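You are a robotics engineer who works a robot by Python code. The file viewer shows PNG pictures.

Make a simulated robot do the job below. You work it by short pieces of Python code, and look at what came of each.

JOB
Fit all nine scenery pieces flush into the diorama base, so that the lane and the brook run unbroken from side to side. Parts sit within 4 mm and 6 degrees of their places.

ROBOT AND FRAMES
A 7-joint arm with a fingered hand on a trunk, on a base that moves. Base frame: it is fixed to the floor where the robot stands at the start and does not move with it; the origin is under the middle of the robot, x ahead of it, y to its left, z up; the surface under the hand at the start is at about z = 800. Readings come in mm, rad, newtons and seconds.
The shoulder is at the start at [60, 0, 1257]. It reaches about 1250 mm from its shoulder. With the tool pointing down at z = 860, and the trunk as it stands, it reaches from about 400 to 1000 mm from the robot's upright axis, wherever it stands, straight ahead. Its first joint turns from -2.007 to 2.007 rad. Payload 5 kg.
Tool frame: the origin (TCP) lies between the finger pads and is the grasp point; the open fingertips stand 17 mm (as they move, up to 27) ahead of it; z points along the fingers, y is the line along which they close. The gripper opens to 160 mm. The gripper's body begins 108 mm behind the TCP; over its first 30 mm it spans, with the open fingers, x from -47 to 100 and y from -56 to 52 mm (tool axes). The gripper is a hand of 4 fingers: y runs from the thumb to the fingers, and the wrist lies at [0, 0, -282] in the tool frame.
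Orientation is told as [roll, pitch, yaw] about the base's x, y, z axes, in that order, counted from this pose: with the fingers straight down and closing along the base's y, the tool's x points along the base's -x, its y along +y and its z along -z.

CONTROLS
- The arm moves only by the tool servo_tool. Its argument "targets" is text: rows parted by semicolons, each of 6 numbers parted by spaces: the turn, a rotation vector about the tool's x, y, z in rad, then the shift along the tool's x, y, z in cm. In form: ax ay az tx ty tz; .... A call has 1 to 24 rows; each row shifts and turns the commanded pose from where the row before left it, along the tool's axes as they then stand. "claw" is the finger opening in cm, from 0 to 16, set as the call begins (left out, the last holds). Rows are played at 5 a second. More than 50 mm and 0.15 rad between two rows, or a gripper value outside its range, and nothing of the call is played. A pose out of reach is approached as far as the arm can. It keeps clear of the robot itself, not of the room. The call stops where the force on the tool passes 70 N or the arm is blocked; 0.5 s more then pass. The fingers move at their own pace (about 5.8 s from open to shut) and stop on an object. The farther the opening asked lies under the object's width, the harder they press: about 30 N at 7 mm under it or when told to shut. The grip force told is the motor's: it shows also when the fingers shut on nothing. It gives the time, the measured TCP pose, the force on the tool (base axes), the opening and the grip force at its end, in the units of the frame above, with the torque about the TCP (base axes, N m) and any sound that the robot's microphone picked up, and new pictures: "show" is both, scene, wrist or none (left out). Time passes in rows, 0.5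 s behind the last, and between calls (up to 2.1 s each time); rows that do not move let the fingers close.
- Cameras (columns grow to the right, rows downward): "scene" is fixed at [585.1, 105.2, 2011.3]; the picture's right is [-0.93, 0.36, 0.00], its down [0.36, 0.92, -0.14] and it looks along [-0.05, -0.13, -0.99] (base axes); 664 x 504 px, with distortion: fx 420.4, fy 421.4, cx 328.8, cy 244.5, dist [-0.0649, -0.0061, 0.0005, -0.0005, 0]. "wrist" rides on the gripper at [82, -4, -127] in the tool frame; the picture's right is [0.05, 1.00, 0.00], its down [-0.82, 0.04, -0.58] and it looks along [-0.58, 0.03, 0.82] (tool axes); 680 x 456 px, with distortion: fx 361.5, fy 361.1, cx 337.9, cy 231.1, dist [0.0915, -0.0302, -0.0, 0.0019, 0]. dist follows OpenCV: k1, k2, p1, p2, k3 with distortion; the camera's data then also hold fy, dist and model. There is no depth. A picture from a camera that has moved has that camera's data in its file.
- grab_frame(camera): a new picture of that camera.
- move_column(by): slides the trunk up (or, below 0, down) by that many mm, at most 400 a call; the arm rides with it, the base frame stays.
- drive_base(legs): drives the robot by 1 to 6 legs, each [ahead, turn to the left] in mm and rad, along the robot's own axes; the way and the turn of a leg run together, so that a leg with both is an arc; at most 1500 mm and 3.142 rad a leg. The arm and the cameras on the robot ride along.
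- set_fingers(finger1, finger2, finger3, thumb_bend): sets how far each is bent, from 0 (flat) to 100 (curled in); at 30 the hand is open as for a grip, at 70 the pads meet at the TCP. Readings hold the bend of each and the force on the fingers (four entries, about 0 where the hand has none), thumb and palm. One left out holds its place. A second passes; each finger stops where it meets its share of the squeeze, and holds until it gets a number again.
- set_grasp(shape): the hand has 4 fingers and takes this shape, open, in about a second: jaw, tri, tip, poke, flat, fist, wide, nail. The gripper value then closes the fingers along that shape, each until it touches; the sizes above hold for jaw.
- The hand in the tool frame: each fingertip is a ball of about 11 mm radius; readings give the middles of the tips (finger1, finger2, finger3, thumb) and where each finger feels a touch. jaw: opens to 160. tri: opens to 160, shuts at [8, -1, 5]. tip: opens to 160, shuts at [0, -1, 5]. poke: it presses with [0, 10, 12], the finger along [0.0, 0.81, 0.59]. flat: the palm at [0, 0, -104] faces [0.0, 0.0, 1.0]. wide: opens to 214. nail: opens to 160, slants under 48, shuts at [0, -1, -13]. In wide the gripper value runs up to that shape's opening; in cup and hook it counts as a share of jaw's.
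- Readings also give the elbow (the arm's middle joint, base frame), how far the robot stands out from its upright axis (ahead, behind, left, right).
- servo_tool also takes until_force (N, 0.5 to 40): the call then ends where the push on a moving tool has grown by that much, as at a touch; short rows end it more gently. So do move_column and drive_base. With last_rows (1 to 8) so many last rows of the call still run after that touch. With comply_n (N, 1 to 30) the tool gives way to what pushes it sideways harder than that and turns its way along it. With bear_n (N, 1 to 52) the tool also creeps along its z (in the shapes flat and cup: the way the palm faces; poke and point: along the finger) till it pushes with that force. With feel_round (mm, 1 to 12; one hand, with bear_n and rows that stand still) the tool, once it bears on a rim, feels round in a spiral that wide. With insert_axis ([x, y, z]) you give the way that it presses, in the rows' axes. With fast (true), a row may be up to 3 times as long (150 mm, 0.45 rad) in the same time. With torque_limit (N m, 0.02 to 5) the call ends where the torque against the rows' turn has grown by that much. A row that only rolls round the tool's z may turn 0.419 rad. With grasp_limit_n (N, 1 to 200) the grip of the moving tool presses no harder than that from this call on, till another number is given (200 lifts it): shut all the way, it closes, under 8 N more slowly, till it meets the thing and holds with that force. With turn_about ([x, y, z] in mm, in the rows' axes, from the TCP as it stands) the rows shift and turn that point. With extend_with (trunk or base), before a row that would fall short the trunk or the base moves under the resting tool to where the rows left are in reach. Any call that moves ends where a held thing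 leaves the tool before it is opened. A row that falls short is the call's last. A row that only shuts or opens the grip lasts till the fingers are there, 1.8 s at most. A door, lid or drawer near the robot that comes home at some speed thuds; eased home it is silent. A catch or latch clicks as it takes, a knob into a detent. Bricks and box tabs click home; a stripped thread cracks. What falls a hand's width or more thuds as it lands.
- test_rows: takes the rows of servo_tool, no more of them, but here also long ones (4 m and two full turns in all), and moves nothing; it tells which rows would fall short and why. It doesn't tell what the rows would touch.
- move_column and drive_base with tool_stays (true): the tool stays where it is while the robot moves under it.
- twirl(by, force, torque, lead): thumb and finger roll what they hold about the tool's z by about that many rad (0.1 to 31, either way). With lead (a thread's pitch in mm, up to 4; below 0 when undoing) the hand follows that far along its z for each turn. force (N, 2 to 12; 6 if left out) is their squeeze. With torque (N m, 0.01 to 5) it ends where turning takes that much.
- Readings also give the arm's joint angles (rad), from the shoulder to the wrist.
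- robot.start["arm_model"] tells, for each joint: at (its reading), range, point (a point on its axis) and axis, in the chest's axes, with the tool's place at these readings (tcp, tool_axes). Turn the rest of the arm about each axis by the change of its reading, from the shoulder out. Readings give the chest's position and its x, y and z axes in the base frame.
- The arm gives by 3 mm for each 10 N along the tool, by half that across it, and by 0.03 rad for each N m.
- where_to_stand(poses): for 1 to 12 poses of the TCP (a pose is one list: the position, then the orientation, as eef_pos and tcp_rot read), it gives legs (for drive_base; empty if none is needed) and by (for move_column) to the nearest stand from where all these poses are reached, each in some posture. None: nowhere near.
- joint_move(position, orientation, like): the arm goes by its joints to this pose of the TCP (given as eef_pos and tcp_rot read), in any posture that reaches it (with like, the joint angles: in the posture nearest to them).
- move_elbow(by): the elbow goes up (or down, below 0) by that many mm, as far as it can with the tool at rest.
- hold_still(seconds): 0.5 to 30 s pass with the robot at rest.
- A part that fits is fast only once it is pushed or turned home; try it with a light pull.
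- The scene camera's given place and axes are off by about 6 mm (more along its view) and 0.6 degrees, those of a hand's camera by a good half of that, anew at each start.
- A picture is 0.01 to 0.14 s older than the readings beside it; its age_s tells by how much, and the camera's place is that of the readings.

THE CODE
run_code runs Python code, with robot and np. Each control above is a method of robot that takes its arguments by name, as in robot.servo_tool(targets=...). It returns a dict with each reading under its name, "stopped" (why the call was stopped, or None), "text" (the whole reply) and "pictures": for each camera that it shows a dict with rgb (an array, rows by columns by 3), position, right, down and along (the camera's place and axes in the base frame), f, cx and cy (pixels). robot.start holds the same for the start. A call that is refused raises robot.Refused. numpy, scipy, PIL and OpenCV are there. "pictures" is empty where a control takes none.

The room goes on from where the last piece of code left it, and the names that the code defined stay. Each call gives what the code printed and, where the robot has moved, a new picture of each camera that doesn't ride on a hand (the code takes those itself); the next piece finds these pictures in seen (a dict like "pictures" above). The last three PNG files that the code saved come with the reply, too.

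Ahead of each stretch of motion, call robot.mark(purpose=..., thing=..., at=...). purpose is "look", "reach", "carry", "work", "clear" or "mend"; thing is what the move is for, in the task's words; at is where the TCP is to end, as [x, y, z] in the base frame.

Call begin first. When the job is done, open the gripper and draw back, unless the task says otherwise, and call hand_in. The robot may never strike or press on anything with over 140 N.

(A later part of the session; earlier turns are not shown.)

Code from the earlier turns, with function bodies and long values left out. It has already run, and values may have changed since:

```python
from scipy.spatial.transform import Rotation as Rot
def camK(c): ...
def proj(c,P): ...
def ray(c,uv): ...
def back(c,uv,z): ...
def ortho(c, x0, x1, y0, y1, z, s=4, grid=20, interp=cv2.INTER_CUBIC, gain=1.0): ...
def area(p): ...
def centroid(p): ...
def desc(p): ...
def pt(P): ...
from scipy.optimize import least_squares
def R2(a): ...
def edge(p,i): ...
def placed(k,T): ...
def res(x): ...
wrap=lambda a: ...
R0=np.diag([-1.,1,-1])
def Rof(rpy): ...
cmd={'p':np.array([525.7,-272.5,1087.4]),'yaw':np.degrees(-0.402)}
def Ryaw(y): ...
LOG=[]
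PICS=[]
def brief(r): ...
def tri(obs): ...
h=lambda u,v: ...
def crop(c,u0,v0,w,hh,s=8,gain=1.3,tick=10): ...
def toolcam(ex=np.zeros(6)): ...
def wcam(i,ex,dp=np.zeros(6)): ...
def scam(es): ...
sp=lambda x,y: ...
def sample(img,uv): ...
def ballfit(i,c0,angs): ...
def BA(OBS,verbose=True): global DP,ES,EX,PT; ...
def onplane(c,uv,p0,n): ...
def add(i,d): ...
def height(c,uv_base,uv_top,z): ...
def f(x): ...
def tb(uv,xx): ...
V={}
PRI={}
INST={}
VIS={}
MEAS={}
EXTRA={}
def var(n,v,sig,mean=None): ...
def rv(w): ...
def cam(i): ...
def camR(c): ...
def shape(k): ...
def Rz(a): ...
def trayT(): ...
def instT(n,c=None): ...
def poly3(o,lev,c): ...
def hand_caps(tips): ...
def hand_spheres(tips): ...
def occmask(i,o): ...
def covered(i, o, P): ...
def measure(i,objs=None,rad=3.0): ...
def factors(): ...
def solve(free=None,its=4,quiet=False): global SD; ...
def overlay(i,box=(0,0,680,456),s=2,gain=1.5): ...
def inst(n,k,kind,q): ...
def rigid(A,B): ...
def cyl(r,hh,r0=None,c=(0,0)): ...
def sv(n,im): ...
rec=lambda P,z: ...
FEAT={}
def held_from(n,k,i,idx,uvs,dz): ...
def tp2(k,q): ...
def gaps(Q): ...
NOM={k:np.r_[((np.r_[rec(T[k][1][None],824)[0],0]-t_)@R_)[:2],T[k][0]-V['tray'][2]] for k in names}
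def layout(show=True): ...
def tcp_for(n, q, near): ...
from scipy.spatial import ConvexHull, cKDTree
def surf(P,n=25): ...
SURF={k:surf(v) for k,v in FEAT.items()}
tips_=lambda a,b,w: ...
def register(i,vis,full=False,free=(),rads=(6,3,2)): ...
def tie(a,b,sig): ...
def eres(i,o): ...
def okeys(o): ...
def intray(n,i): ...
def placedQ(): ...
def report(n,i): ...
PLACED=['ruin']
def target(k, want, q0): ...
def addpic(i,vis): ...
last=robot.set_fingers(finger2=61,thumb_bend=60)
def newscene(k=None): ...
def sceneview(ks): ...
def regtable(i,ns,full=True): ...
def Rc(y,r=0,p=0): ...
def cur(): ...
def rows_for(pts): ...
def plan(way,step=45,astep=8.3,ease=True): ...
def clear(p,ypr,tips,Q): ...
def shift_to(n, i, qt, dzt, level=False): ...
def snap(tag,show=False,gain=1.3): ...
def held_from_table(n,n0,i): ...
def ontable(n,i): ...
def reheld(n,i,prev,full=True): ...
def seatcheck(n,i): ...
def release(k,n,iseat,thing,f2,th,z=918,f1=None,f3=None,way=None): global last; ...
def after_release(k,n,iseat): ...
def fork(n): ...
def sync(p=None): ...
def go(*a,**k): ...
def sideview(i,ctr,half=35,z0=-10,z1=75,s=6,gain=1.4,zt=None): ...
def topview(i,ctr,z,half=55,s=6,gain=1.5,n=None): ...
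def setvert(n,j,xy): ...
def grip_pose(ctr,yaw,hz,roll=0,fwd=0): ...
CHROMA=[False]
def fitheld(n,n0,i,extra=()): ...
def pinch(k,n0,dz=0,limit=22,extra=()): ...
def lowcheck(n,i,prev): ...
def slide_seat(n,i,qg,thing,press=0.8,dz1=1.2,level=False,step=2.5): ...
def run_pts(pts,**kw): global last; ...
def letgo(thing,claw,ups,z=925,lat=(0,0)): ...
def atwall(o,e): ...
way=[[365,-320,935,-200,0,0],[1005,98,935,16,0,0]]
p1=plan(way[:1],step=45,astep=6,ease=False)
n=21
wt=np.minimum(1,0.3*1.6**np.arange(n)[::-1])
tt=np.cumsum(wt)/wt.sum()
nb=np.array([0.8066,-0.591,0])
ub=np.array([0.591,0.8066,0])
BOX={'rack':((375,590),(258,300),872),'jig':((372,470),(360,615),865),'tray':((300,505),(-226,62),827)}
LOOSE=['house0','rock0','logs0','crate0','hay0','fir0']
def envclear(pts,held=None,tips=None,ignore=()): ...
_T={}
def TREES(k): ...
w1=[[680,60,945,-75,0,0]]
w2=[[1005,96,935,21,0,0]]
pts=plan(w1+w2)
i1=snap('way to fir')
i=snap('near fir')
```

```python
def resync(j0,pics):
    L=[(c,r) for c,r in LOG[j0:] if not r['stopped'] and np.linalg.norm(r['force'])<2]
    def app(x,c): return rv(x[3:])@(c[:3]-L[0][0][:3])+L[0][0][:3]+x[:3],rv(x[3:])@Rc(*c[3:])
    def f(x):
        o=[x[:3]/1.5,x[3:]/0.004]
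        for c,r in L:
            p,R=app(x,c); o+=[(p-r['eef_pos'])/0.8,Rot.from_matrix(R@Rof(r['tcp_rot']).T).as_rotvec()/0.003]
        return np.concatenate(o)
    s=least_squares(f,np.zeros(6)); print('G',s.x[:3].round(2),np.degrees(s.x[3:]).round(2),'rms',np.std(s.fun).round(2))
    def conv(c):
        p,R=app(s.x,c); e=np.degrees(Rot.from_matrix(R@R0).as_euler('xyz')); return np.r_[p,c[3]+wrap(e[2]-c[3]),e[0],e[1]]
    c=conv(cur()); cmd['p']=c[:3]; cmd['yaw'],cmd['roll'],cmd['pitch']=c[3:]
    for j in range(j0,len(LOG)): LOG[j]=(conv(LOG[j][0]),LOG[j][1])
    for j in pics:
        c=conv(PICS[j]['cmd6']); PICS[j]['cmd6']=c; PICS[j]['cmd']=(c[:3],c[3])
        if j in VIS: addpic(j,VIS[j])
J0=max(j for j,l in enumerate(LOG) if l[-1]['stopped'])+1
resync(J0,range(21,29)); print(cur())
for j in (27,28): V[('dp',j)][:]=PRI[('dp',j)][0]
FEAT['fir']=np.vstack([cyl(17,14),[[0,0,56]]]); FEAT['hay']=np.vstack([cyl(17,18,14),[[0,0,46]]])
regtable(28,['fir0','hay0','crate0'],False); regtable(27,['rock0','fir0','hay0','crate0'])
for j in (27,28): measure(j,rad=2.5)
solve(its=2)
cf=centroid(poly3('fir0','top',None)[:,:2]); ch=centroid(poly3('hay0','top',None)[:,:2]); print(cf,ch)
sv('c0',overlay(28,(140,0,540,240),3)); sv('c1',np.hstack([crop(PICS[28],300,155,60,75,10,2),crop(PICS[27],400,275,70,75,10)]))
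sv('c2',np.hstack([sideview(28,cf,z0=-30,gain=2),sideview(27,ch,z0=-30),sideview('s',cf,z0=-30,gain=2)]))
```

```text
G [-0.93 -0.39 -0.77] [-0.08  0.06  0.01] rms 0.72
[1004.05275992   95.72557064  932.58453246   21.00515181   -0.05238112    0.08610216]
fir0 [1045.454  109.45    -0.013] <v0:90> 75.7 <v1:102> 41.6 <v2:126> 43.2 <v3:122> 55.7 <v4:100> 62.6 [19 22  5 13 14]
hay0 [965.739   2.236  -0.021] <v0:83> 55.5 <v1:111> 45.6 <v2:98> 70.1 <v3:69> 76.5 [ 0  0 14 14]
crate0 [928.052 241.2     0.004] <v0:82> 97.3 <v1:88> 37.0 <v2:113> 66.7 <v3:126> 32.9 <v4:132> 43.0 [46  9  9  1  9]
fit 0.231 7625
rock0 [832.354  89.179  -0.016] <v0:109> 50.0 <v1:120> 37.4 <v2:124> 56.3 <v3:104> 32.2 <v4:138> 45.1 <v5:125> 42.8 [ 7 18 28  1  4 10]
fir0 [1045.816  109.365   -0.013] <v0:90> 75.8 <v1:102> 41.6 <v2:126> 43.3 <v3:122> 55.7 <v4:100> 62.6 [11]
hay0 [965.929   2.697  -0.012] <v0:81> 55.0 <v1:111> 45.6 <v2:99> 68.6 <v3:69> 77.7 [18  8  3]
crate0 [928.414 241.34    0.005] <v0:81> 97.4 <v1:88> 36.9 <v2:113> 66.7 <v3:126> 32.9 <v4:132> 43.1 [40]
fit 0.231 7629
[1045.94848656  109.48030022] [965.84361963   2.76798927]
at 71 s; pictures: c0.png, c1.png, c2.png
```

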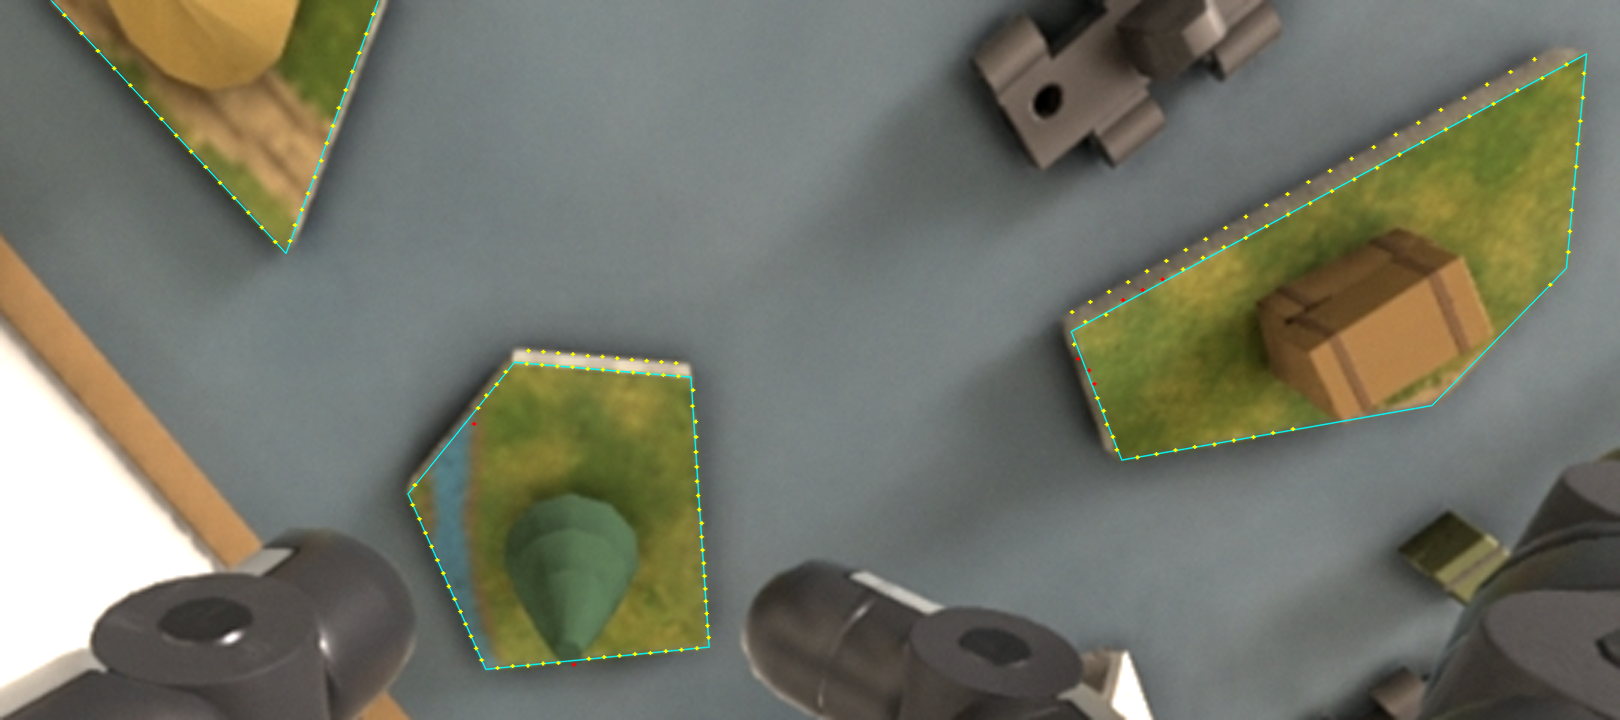

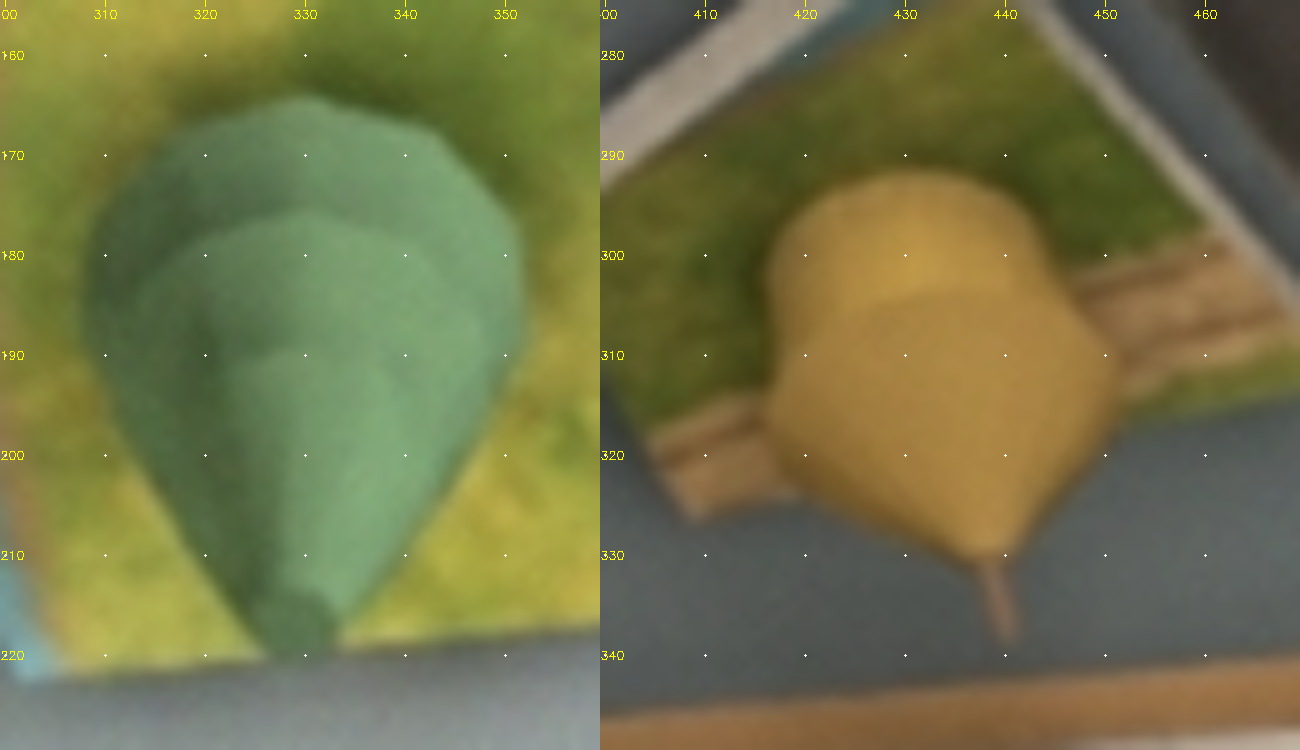

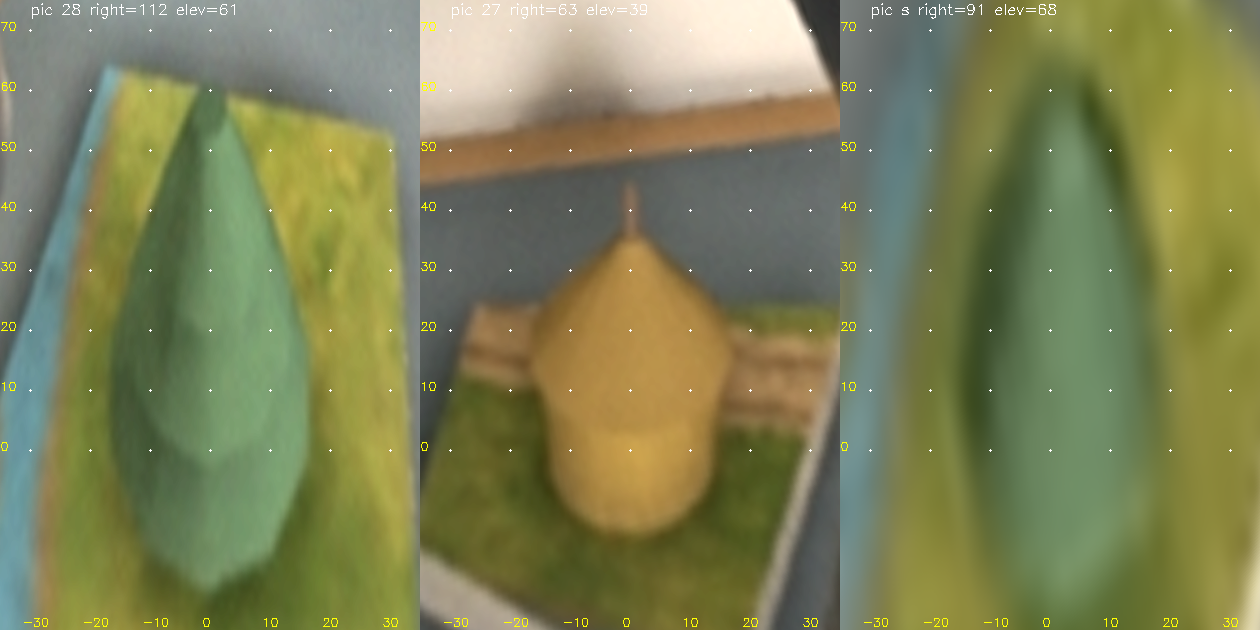

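```python
def ringfit(i,ctr,uvs,z0,r0):
    c=cam(i)
    s=least_squares(lambda x:np.linalg.norm(back(c,uvs,V['z'][0]+x[0])[:,:2]-ctr,axis=1)-x[1],[z0,r0]); return s.x.round(1),s.fun.round(1)
print(ringfit(28,cf,[(330,164),(343,167.5),(351,176),(352.3,186),(318,167),(309.5,175.5),(307.5,185.5)],12,17))
print(ringfit(28,cf,[(330,175.3),(340,178),(346,184),(320.5,178),(313.5,184)],24,12))
print(ringfit(28,cf,[(330,189),(336.5,190.5),(341,194.5),(323.5,190.5)],36,8))
print(ringfit(28,cf,[(329,213.3),(333.3,217),(324.7,217),(329,220.5)],56,3))
print('hay',ringfit(27,ch,[(430,291.3),(416.3,301),(443.5,298),(421,293.5),(439,293.5)],0,14),ringfit(27,ch,[(433,303.5),(451.7,311),(416,315),(423,306),(444,304.5)],18,17))
SURF['fir']=surf(np.vstack([cyl(17,14),cyl(3,57)[16:]]))
g=grip_pose(cf,21,28.5,1.5); pts=plan([[g[0],g[1],893,*g[3:]],g],step=20)
print(g,envclear(pts,tips=tips_(124,124,44)),envclear(pts[-2:],tips=tips_(95,95,24)),robot.test_rows(targets=rows_for(pts))['text'])
```

```text
(array([12.5, 16.8]), array([-0.1,  0.1,  0.2, -0.2, -0.1, -0. ,  0. ]))
(array([23.6, 13.2]), array([ 0.1,  0.1,  0. , -0.3,  0. ]))
(array([36.3,  9.4]), array([ 0. ,  0.2,  0. , -0.2]))
(array([56.4,  2.8]), array([-0. , -0.1,  0.1, -0. ]))
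hay (array([-1.7, 13.5]), array([-0.1, -0.4,  0.4,  0.6, -0.4])) (array([17.6, 17.2]), array([-0.3,  0.1, -0.1,  0.5, -0.1]))
[np.float64(1045.6728603052209), np.float64(110.19833117182023), np.float64(838.8307203013175), 21, 1.5, 0] {'backwall': 5, 'sign2': 10, 'fir0': 6} {'backwall': 5, 'sign2': 24, 'fir0': -4} every row is in reach
fingertips at the last pose, as now bent (base frame): [[974.0, 213.0, 856.0], [1034.0, 142.0, 834.0], [1029.0, 237.0, 858.0], [1059.0, 76.0, 834.0]]
at 71 s; pictures: scene
```

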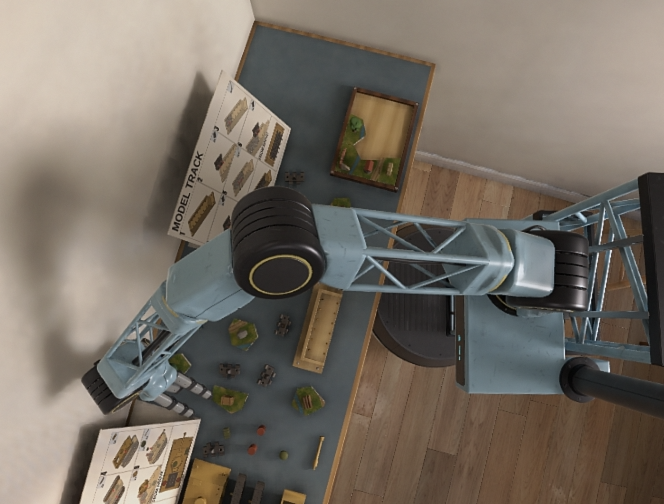

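```python
g=grip_pose(cf,20,27.5,1.0)
go([[g[0],g[1],893,*g[3:]],g],step=20,claw=4.2,ease='soft')
i=snap('at fir'); print(last['bend'])
regtable(i,['fir0']); print(cam(i)['pt'],g); sv('c0',overlay(i,gain=1.7))
```

```text
t 73.8 pos [1046.2, 110.0, 838.2] rot [ 1.15  0.06 19.88] F [0.6, -0.4, -0.5] w 41.6 ff 0.1 [0.1, 0.0, 0.0, 0.0, 0.1, 0.1] stop None | cmd [1045.7  110.2  837.8] 20.0
pic 29 at fir
[2.0, 59.0, 1.0, 60.0]
fit 0.231 7705
fir0 [1045.58   109.252   -0.013] <v0:90> 75.7 <v1:102> 41.7 <v2:125> 43.1 <v3:122> 55.6 <v4:101> 62.5 [15 32  9  5 15]
[1046.12773514  110.2276095   838.27890791] [np.float64(1045.6705138071216), np.float64(110.244024091788), np.float64(837.8307203013175), 20, 1.0, 0]
at 74 s; pictures: scene, c0.png
```

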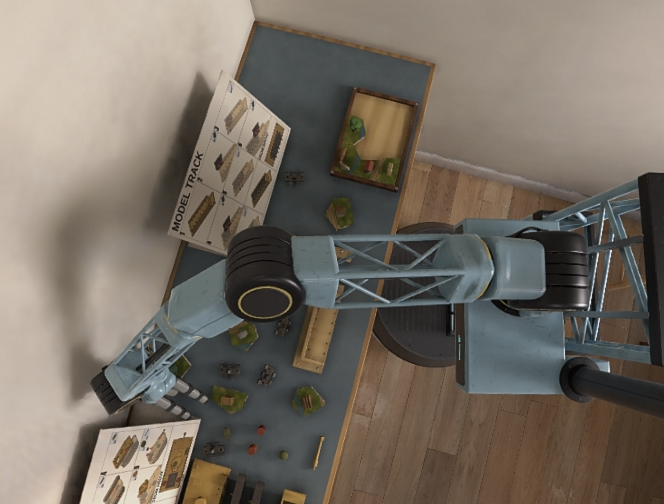

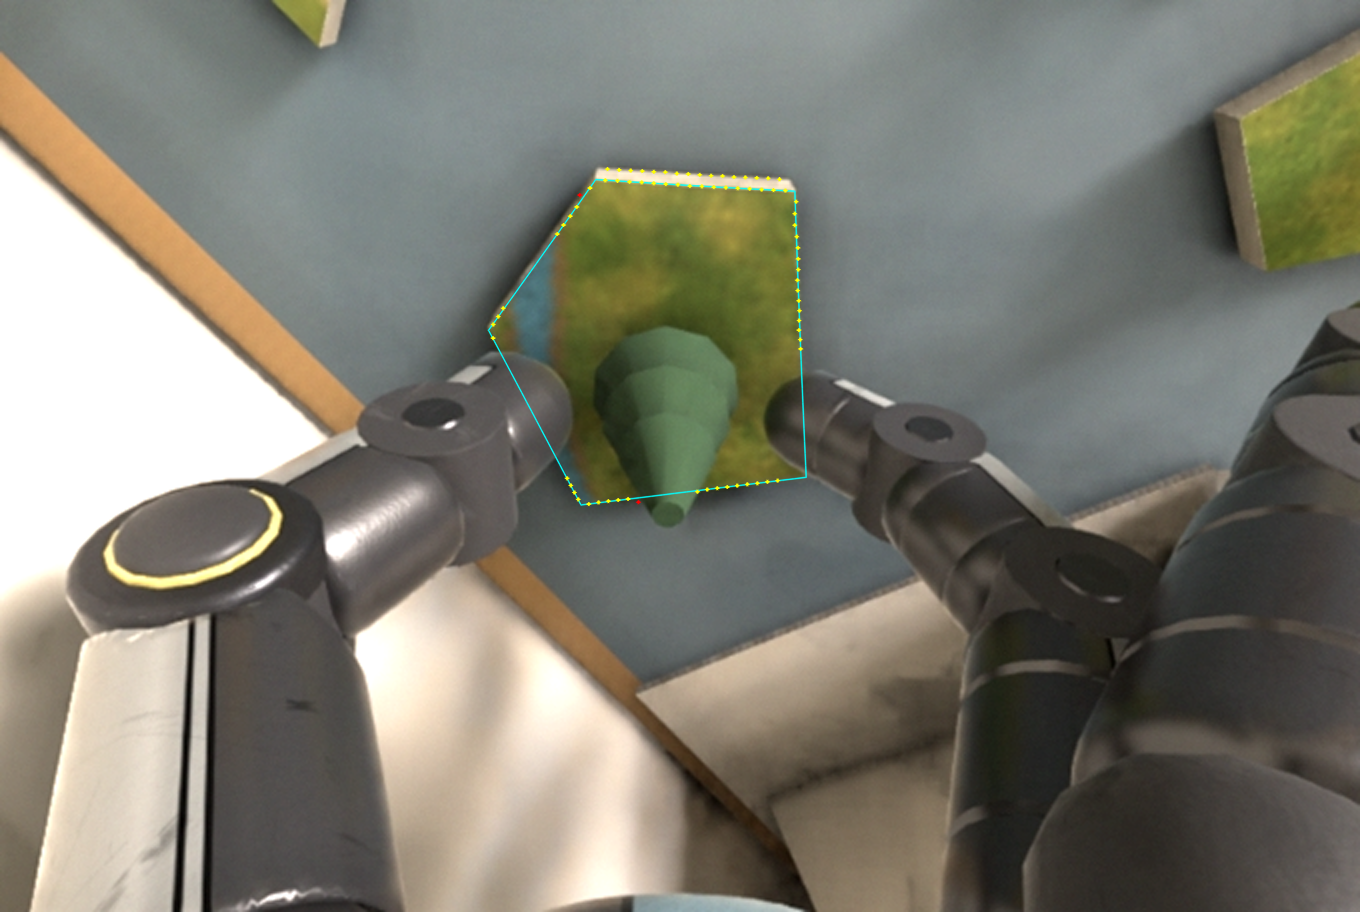

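```python
def fitheld(n,n0,i,extra=()):
    held_from_table(n,n0,i); q0=V[('pose',n)].copy(); P=('pose',n); addpic(i,[n]+list(extra))
    # the arm hardly moved since the picture before
    if i-1 in VIS:
        def f(i=i):
            a,b=cam(i-1),cam(i); return np.r_[(b['pt']-a['pt']-(PICS[i]['cmd'][0]-PICS[i-1]['cmd'][0]))/0.3,Rot.from_matrix(b['Rt']@a['Rt'].T).as_rotvec()/0.001]
        EXTRA[('same',i)]=([('dp',i),('dp',i-1)],f,5); solve([('dp',i)],quiet=True); d=V[('dp',i)].copy(); held_from_table(n,n0,i); addpic(i,[n]+list(extra)); q0=V[P].copy()
    CHROMA[0]=True
    for rad,sg in ((9,[10,10,.5,.3,.005,.005]),(7,[10,10,2,.3,.02,.02]),(5,[10,10,2,.3,.03,.03])):
        PRI[P][1][:]=sg; measure(i,[n],rad=rad); MEAS[(i,n)][:,4]=4; solve([P],its=6,quiet=True); MEAS[(i,n)][:,4]=1; solve([P],its=6,quiet=True)
    CHROMA[0]=False
    register(i,[n]+list(extra),free=[P],rads=(3,2)); print(q0.round(3),V[P].round(3),SD[P].round(3)); print('corner heights',(poly3(n,'top',cam(i))[:,2]-V['z'][0]).round(2))
    EXTRA[(n,'table')]=([P,('dp',i),'z'],lambda:np.minimum(0,poly3(n,'top',cam(i))[:,2]-V['z'][0])/0.15,5)
    solve(its=3); print(V[P].round(3),(poly3(n,'top',cam(i))[:,2]-V['z'][0]).round(2))
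    sv('c0',overlay(i,gain=1.7))
i=pinch('fir','fir0',0,limit=20)
```

```text
t 75.5 pos [1046.0, 110.1, 838.2] rot [ 1.15 -0.06 19.88] F [-0.3, 0.4, 0.5] w 22.7 ff 19.7 [0.0, 17.7, 0.0, 0.0, 18.0, 0.1] stop None | cmd [1045.7  110.2  837.8] 20.0
[15.0, 65.0, 15.0, 64.0] [None, [0.2, 14.6, 5.7], None, [-1.0, -12.5, 2.8]] [-0.06, 0.04, 0.1]
pic 30 fir gripped
dp [0.05 0.11 0.01] [-0.02  0.06  0.  ] {'firH': (69, 0.09)}
[ -0.766  -1.293 -27.475  -0.36   -0.02   -0.   ] [ -0.524  -1.129 -26.418  -0.347  -0.042  -0.004] [0.173 0.138 0.447 0.006 0.014 0.007]
corner heights [0.31 0.36 1.26 1.94 1.68]
fit 0.231 7785
[ -0.505  -1.141 -26.488  -0.347  -0.039  -0.004] [0.35 0.34 1.15 1.79 1.59]
at 76 s; pictures: scene, c0.png
```

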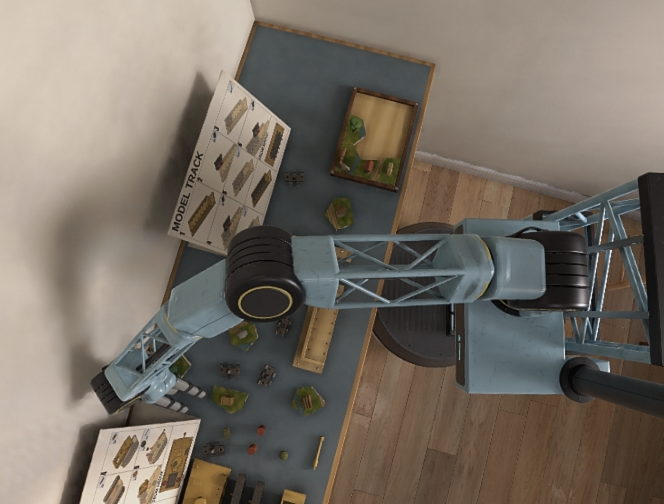

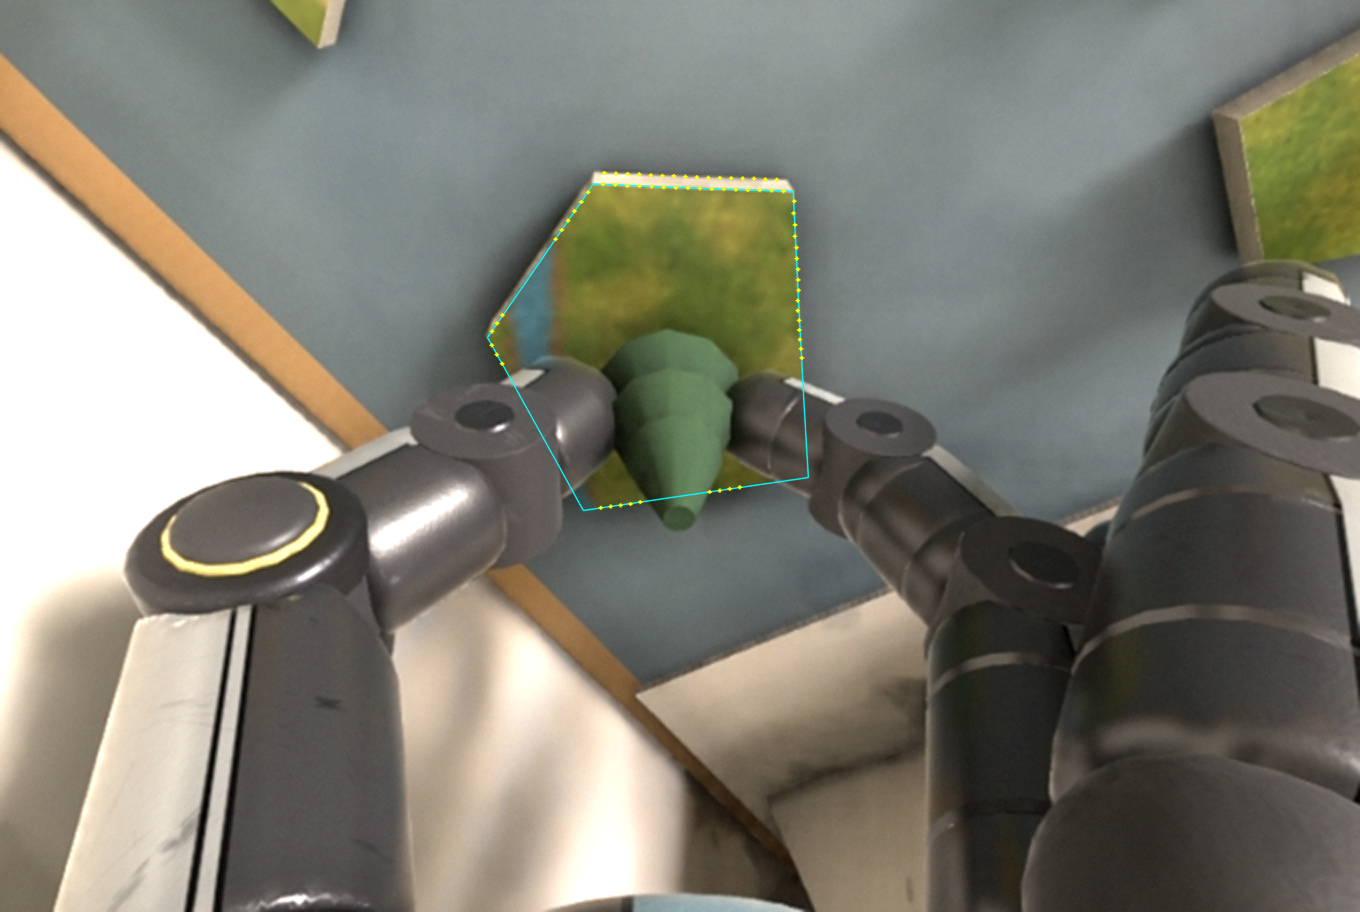

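```python
V[('pose','firH')][4]=-0.045; PRI[('pose','firH')][0][4]=-0.048; PRI[('pose','firH')][1][4]=0.005; solve([('pose','firH')],quiet=True)
LOOSE.remove('fir0')
qg=target('fir',{'wall2':0.0,'wall3':0.0},NOM['fir']); Q=placedQ(); Q['fir']=qg; print({k:v.round(2) for k,v in gaps(Q).items() if 'fir' in k})
tg=shift_to('firH',30,qg+[16,-2.2,0],16,level=True); print(np.round(tg,1))
way=[[*cmd['p'][:2],915,20,1,0],[680,20,940,-55,*tg[4:]],[tg[0],tg[1],938,*tg[3:]],tg]
pts=plan(way,step=49,ease='soft'); print(len(pts),envclear(pts,'firH',tips_(95,95,23)),envclear(pts,'firH'))
```

```text
target [ 32.97 220.87] -301.49 res [ 0.04 -0.04 -0.03  0.03]
{('fir', 'tree'): array([0.6 , 0.65]), ('fir', 'wall2'): array([ 0.04, -0.04]), ('fir', 'wall3'): array([-0.03,  0.03])}
[ 253.5 -399.1  866.1 -137.6    2.6    0.3]
29 {'backwall': 8, 'sign2': 23, 'tray': 3, 'ruin': 20, 'treeP': 18} {'backwall': 8, 'sign2': 16, 'tray': 3, 'ruin': 20, 'treeP': 18}
at 76 s; pictures: none, as the robot has not moved
```

```python
tg=shift_to('firH',30,qg+[16,-2.2,0],30,level=True)
way=[[*cmd['p'][:2],915,20,1,0],[680,20,940,-55,*tg[4:]],[tg[0],tg[1],938,*tg[3:]],tg]
pts=plan(way,step=49.5); print(len(pts),envclear(pts,'firH',tips_(95,95,23)))
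robot.mark(purpose='carry',thing='scenery piece with the fir',at=[round(x,1) for x in shift_to('firH',30,qg,0,True)[:3]])
run_pts(pts)
i=snap('fir over slot'); reheld('firH2',i,'firH'); sv('c0',overlay(i))
```

```text
24 {'backwall': 8, 'sign2': 23, 'tray': 17, 'ruin': 20, 'treeP': 16}
t 80.9 pos [252.9, -398.0, 878.8] rot [   2.41    0.17 -137.68] F [-0.4, -0.3, 0.3] w 22.7 ff 19.9 [0.0, 17.6, 0.0, 0.1, 18.6, 0.1] stop None | cmd [ 253.5 -399.1  880.1] -137.63
pic 31 fir over slot
fit 0.233 8059
fit 0.233 8058
dp [-0.56 -0.52  0.18] [-0.   -0.01 -0.01] {'firH2': (67, 0.17), 'rin': (101, 0.35), 'rout': (63, 0.16), 'treeP': (36, 0.2)}
slip [ 0.069 -0.09  -0.041  0.002  0.001  0.007]
fir at [ 50.85 219.09] 58.72 dz 28.45 tilt [-0.2   0.32] {'tree': [2.54, 2.63], 'wall2': [1.71, 1.82], 'wall3': [17.66, 18.13]}
at 81 s; pictures: scene, c0.png
```

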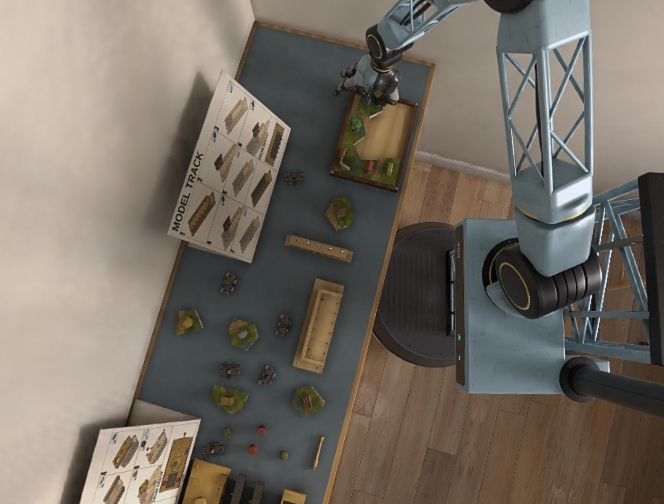

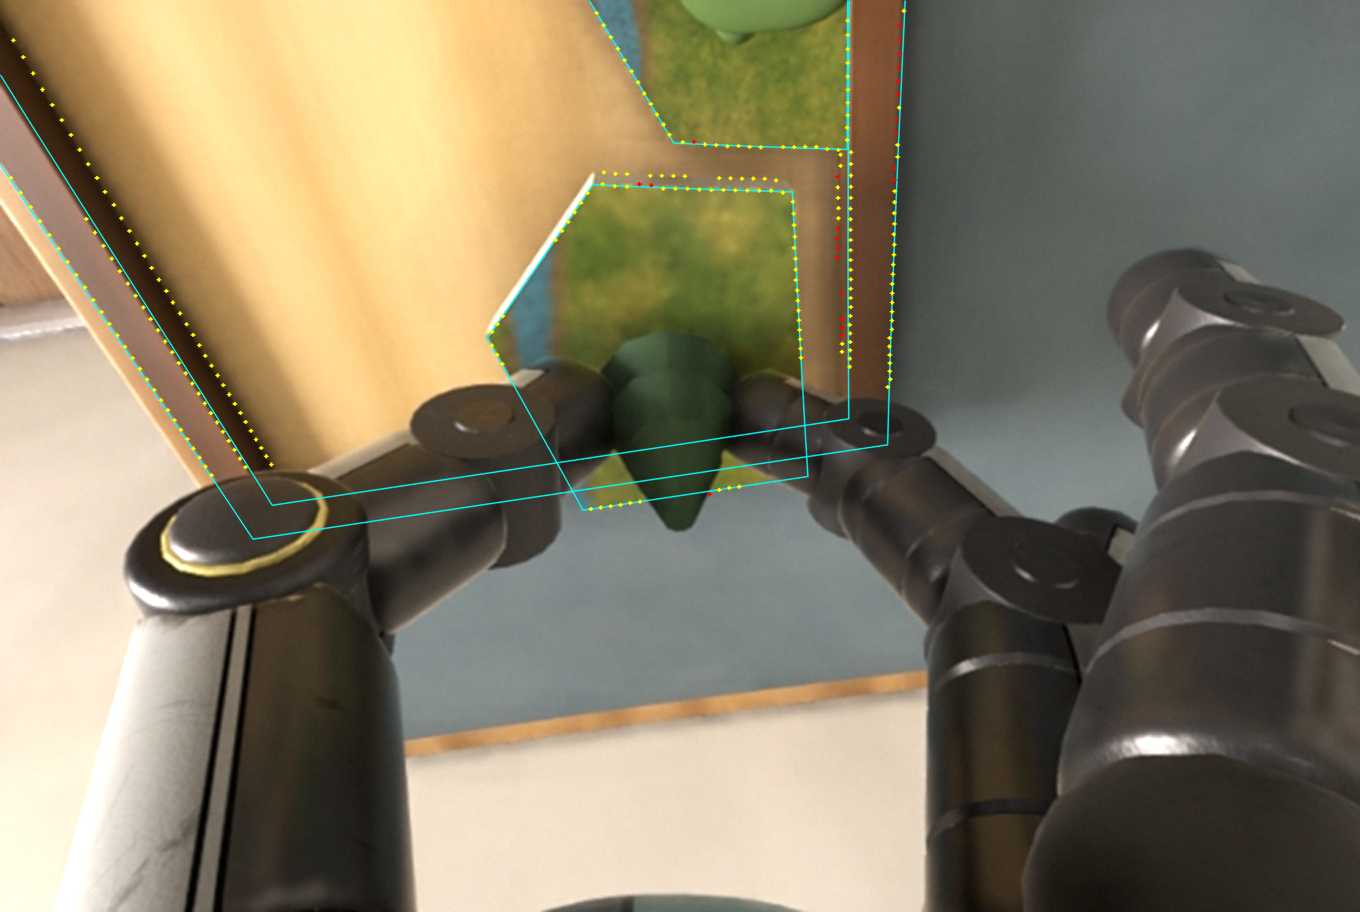

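```python
qg=target('fir',{'wall2':0.0,'wall3':0.0},NOM['fir'])
t1=shift_to('firH2',31,qg+[17,-2.1,0],4.5); t2=shift_to('firH2',31,qg+[14,-1.8,0],2.5); t3=shift_to('firH2',31,qg+[4,-0.8,0],2.0)
go([t1,t2,t3],step=6,until_force=5)
i=snap('fir low'); lowcheck('firH3',i,'firH2')
```

```text
target [ 32.95 220.84] -301.53 res [ 0.08 -0.08 -0.07  0.07]
t 83.1 pos [263.4, -407.9, 851.6] rot [   2.46    0.17 -138.14] F [0.3, -0.7, -0.1] w 22.7 ff 19.6 [0.0, 17.6, 0.0, 0.0, 18.5, 0.1] stop None | cmd [ 264.1 -408.1  853.7] -137.88
pic 32 fir low
fit 0.235 8248
fit 0.235 8248
dp [0.61 0.17 0.87] [ 0.01 -0.   -0.01] {'firH3': (55, 0.1), 'rin': (36, 0.43), 'rout': (69, 0.22), 'treeP': (24, 0.13)}
slip [-0.268  0.194  0.037 -0.003 -0.003 -0.005]
fir at [ 35.72 219.37] 58.07 dz 2.03 tilt [-0.48  0.14] {'tree': [0.15, -0.3], 'wall2': [1.81, 1.21], 'wall3': [3.0, 2.55]}
at 83 s; pictures: scene, c0.png
```

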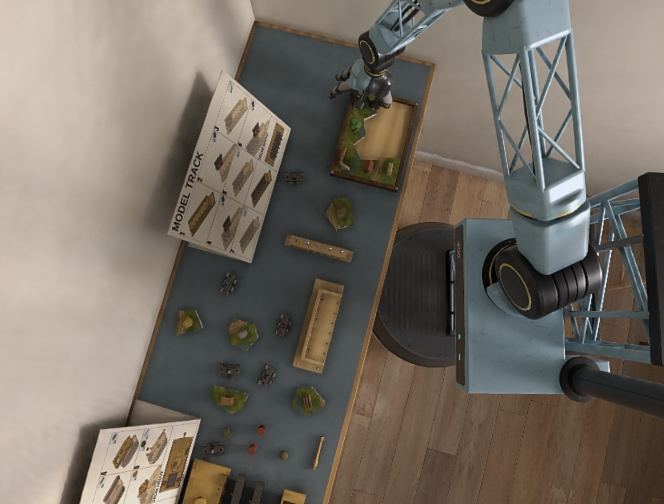

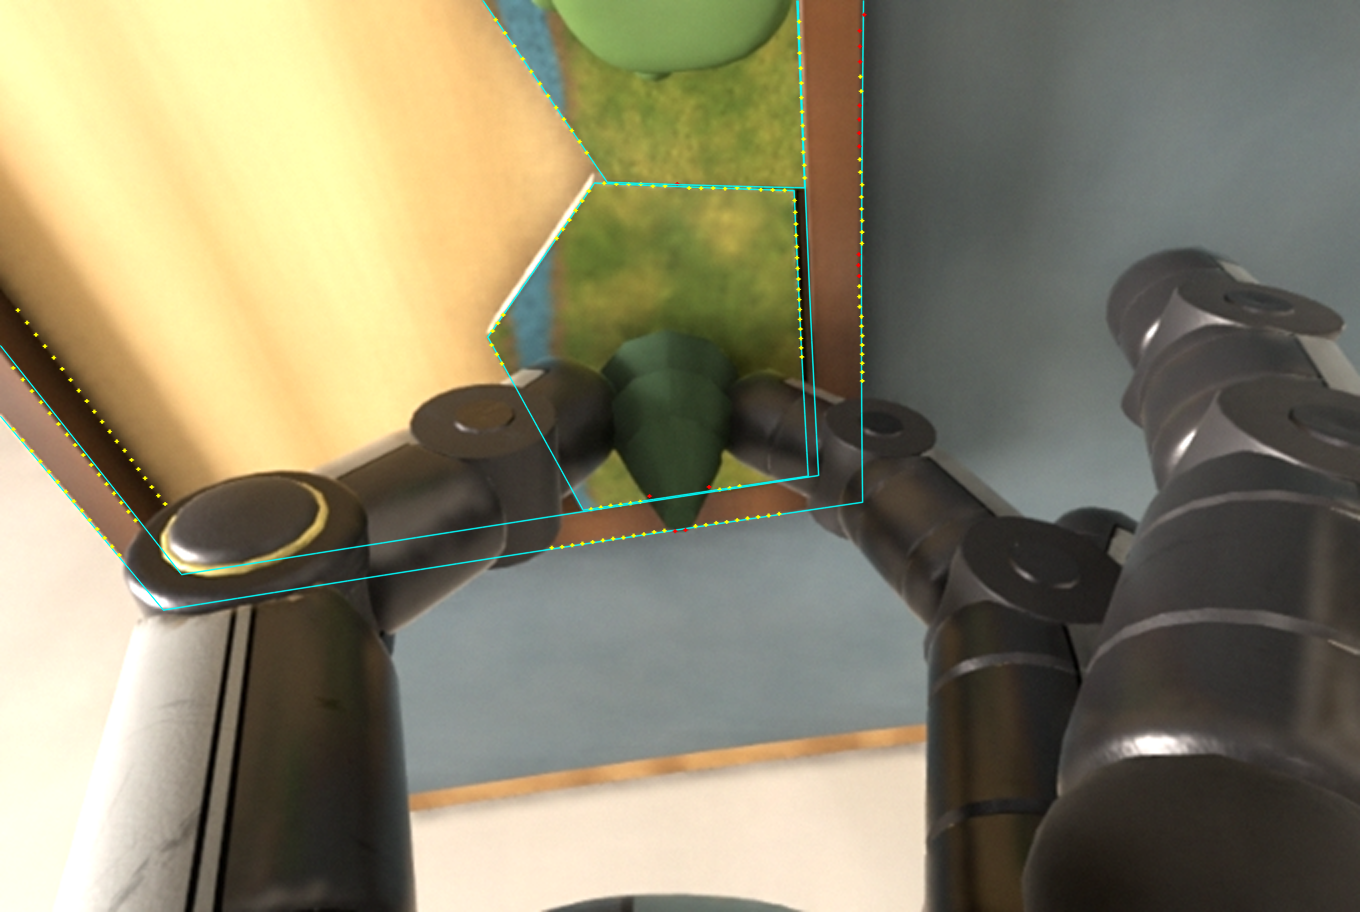

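```python
def slide_seat(n,i,qg,thing,press=0.8,dz1=1.5,level=False,step=2.0):
    t1=np.array(shift_to(n,i,qg,dz1,level)); t2=np.array(shift_to(n,i,qg,-press,level))
    robot.mark(purpose='work',thing=thing,at=[round(x,1) for x in t2[:3]])
    run_pts(np.vstack([plan([t1],step=step),[t1+(t2-t1)*f for f in (0.15,0.55,1,1,1)]]))
    R,_=trayT(); print('force in tray axes',(np.array(last.get('mean force',last['force']))@R).round(1),(np.array(last['ft_torque'])@R).round(2))
    j=snap(n+' seated',show=True); seatcheck(n,j); return j
qg=target('fir',{'wall2':0.0,'wall3':-0.2},NOM['fir'])
j=slide_seat('firH3',32,qg,'scenery piece with the fir')
```

```text
target [ 32.75 220.89] -301.51 res [ 0.07 -0.07 -0.06  0.06]
t 84.6 pos [264.9, -409.8, 851.7] rot [   2.69    0.23 -137.62] F [0.7, 2.7, 2.1] w 22.7 ff 20.2 [0.0, 17.8, 0.1, 0.1, 19.7, 0.1] stop None | cmd [ 265.6 -411.1  850.9] -137.45
force in tray axes [ 1.2 -1.   2. ] [-0.04  0.05 -0.02]
pic 33 firH3 seated
dp [ 0.77 -0.48 -0.2 ] [-0.01 -0.02 -0.  ] {'rin': (35, 0.44), 'rout': (66, 0.21), 'treeP': (24, 0.13)}
fir at [ 32.75 220.44] 58.59 dz 1.06 tilt [-0.22  0.14] {'tree': [0.35, 0.29], 'wall2': [0.47, 0.44], 'wall3': [-0.33, -0.08]}
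at 85 s; pictures: scene, w33.png
```

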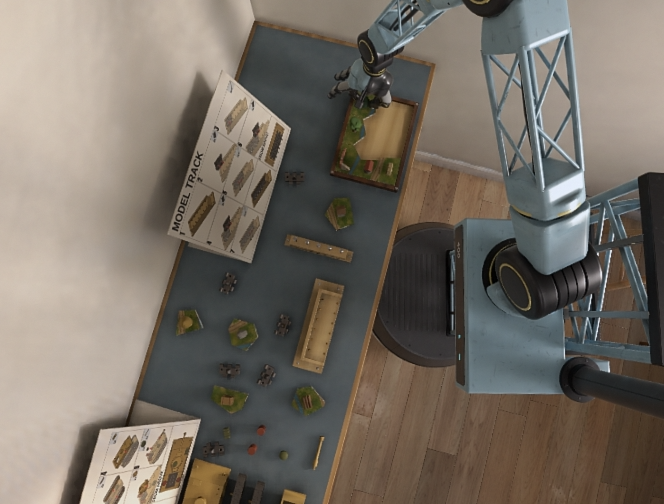

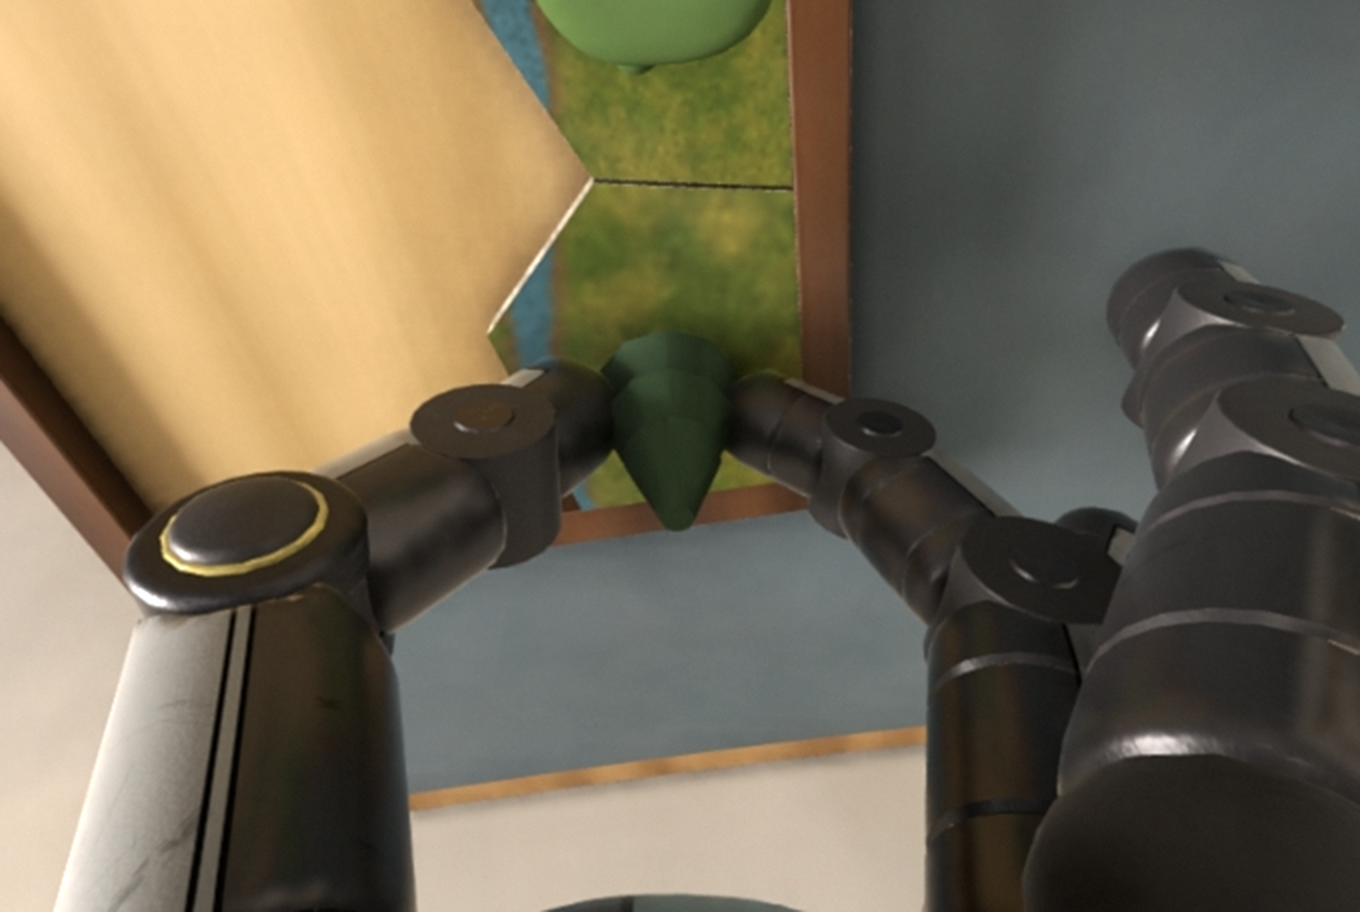

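```python
letgo('scenery piece with the fir',4.4,[0,0,0.3,1.0,2.5],z=930)
fork('treeP')
i=after_release('fir','firH3',33); report('treeP+',i)
```

```text
t 88.1 pos [265.1, -410.3, 928.4] rot [   2.52    0.06 -137.57] F [0.1, -0.6, 0.9] w 46.1 ff 0.1 [0.0, 0.0, 0.0, 0.0, 0.0, 0.0] stop None | cmd [ 265.6 -411.1  930. ] -137.45
pic 34 fir placed
fit 0.236 8622
fit 0.236 8623
dp [ 0.43 -0.34  0.67] [0.01 0.   0.01] {'rin': (86, 0.22), 'rout': (87, 0.25), 'treeP+': (15, 0.16), 'firP': (59, 0.1)}
fir at [ 32.93 221.38] 58.68 dz 0.0 tilt [0. 0.] {'tree': [1.31, 1.34], 'wall2': [-0.55, -0.49], 'wall3': [-0.27, 0.17]}
tree at [ 23.7  134.84] 129.42 dz 0.0 tilt [0. 0.] {'fir': [1.31, 1.34], 'ruin': [0.06, 0.63], 'wall3': [0.04, 0.31]}
at 88 s; pictures: scene, c0.png
```

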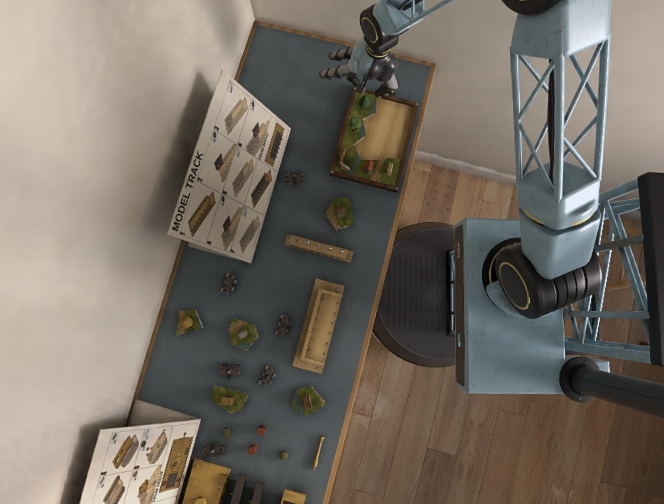

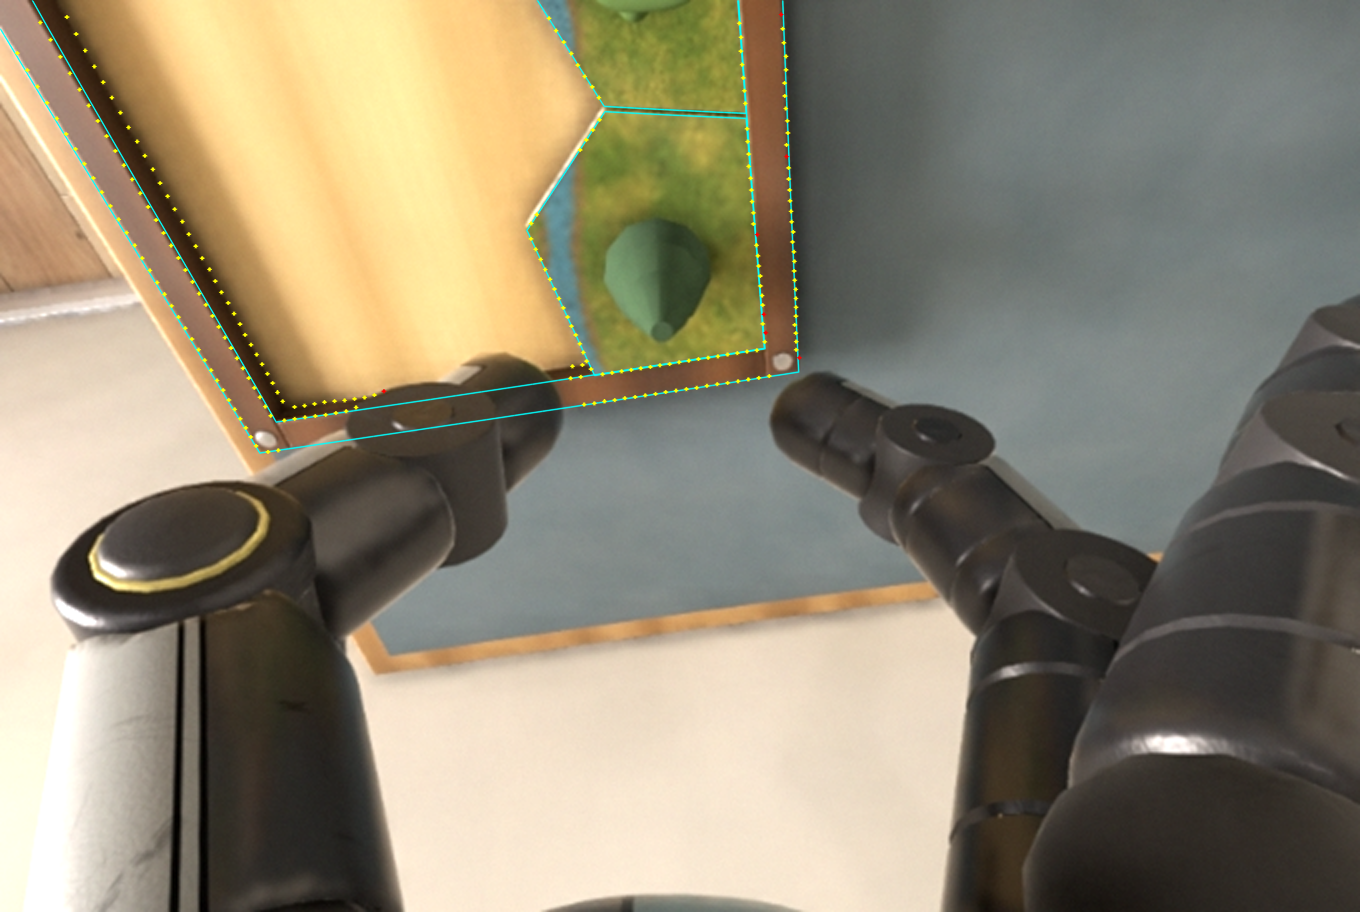

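```python
resync(J0,range(21,35))
SURF['hay']=np.vstack([surf(cyl(13.5,18)),surf(np.vstack([cyl(17.2,17.6)[16:],[[0,0,37]]])),[[0,0,z] for z in range(36,46)]])
SURF['crate']=surf(np.array([[a,b,z] for a in(-16,16) for b in(-11,11) for z in(0,27)],float)@Rz(np.radians(-28)).T)
sv('c1',sceneview(LOOSE))
ch=centroid(poly3('hay0','top',None)[:,:2])
g=grip_pose(ch,-10,22,2.5); pre=[g[0]-14,g[1]+3,905,*g[3:]]
pts=plan([[680,30,940,-65,2.5,0],pre],step=49); print(len(pts),envclear(pts),envclear(plan([[680,30,940,-65,2.5,0],pre,[*g[:2],880],g]),tips=tips_(124,124,44)))
```

```text
G [-0.28  0.36 -0.59] [ 0.05  0.   -0.04] rms 0.78
20 {'backwall': 21} {'backwall': 8, 'hay0': 4}
at 88 s; pictures: c1.png
```

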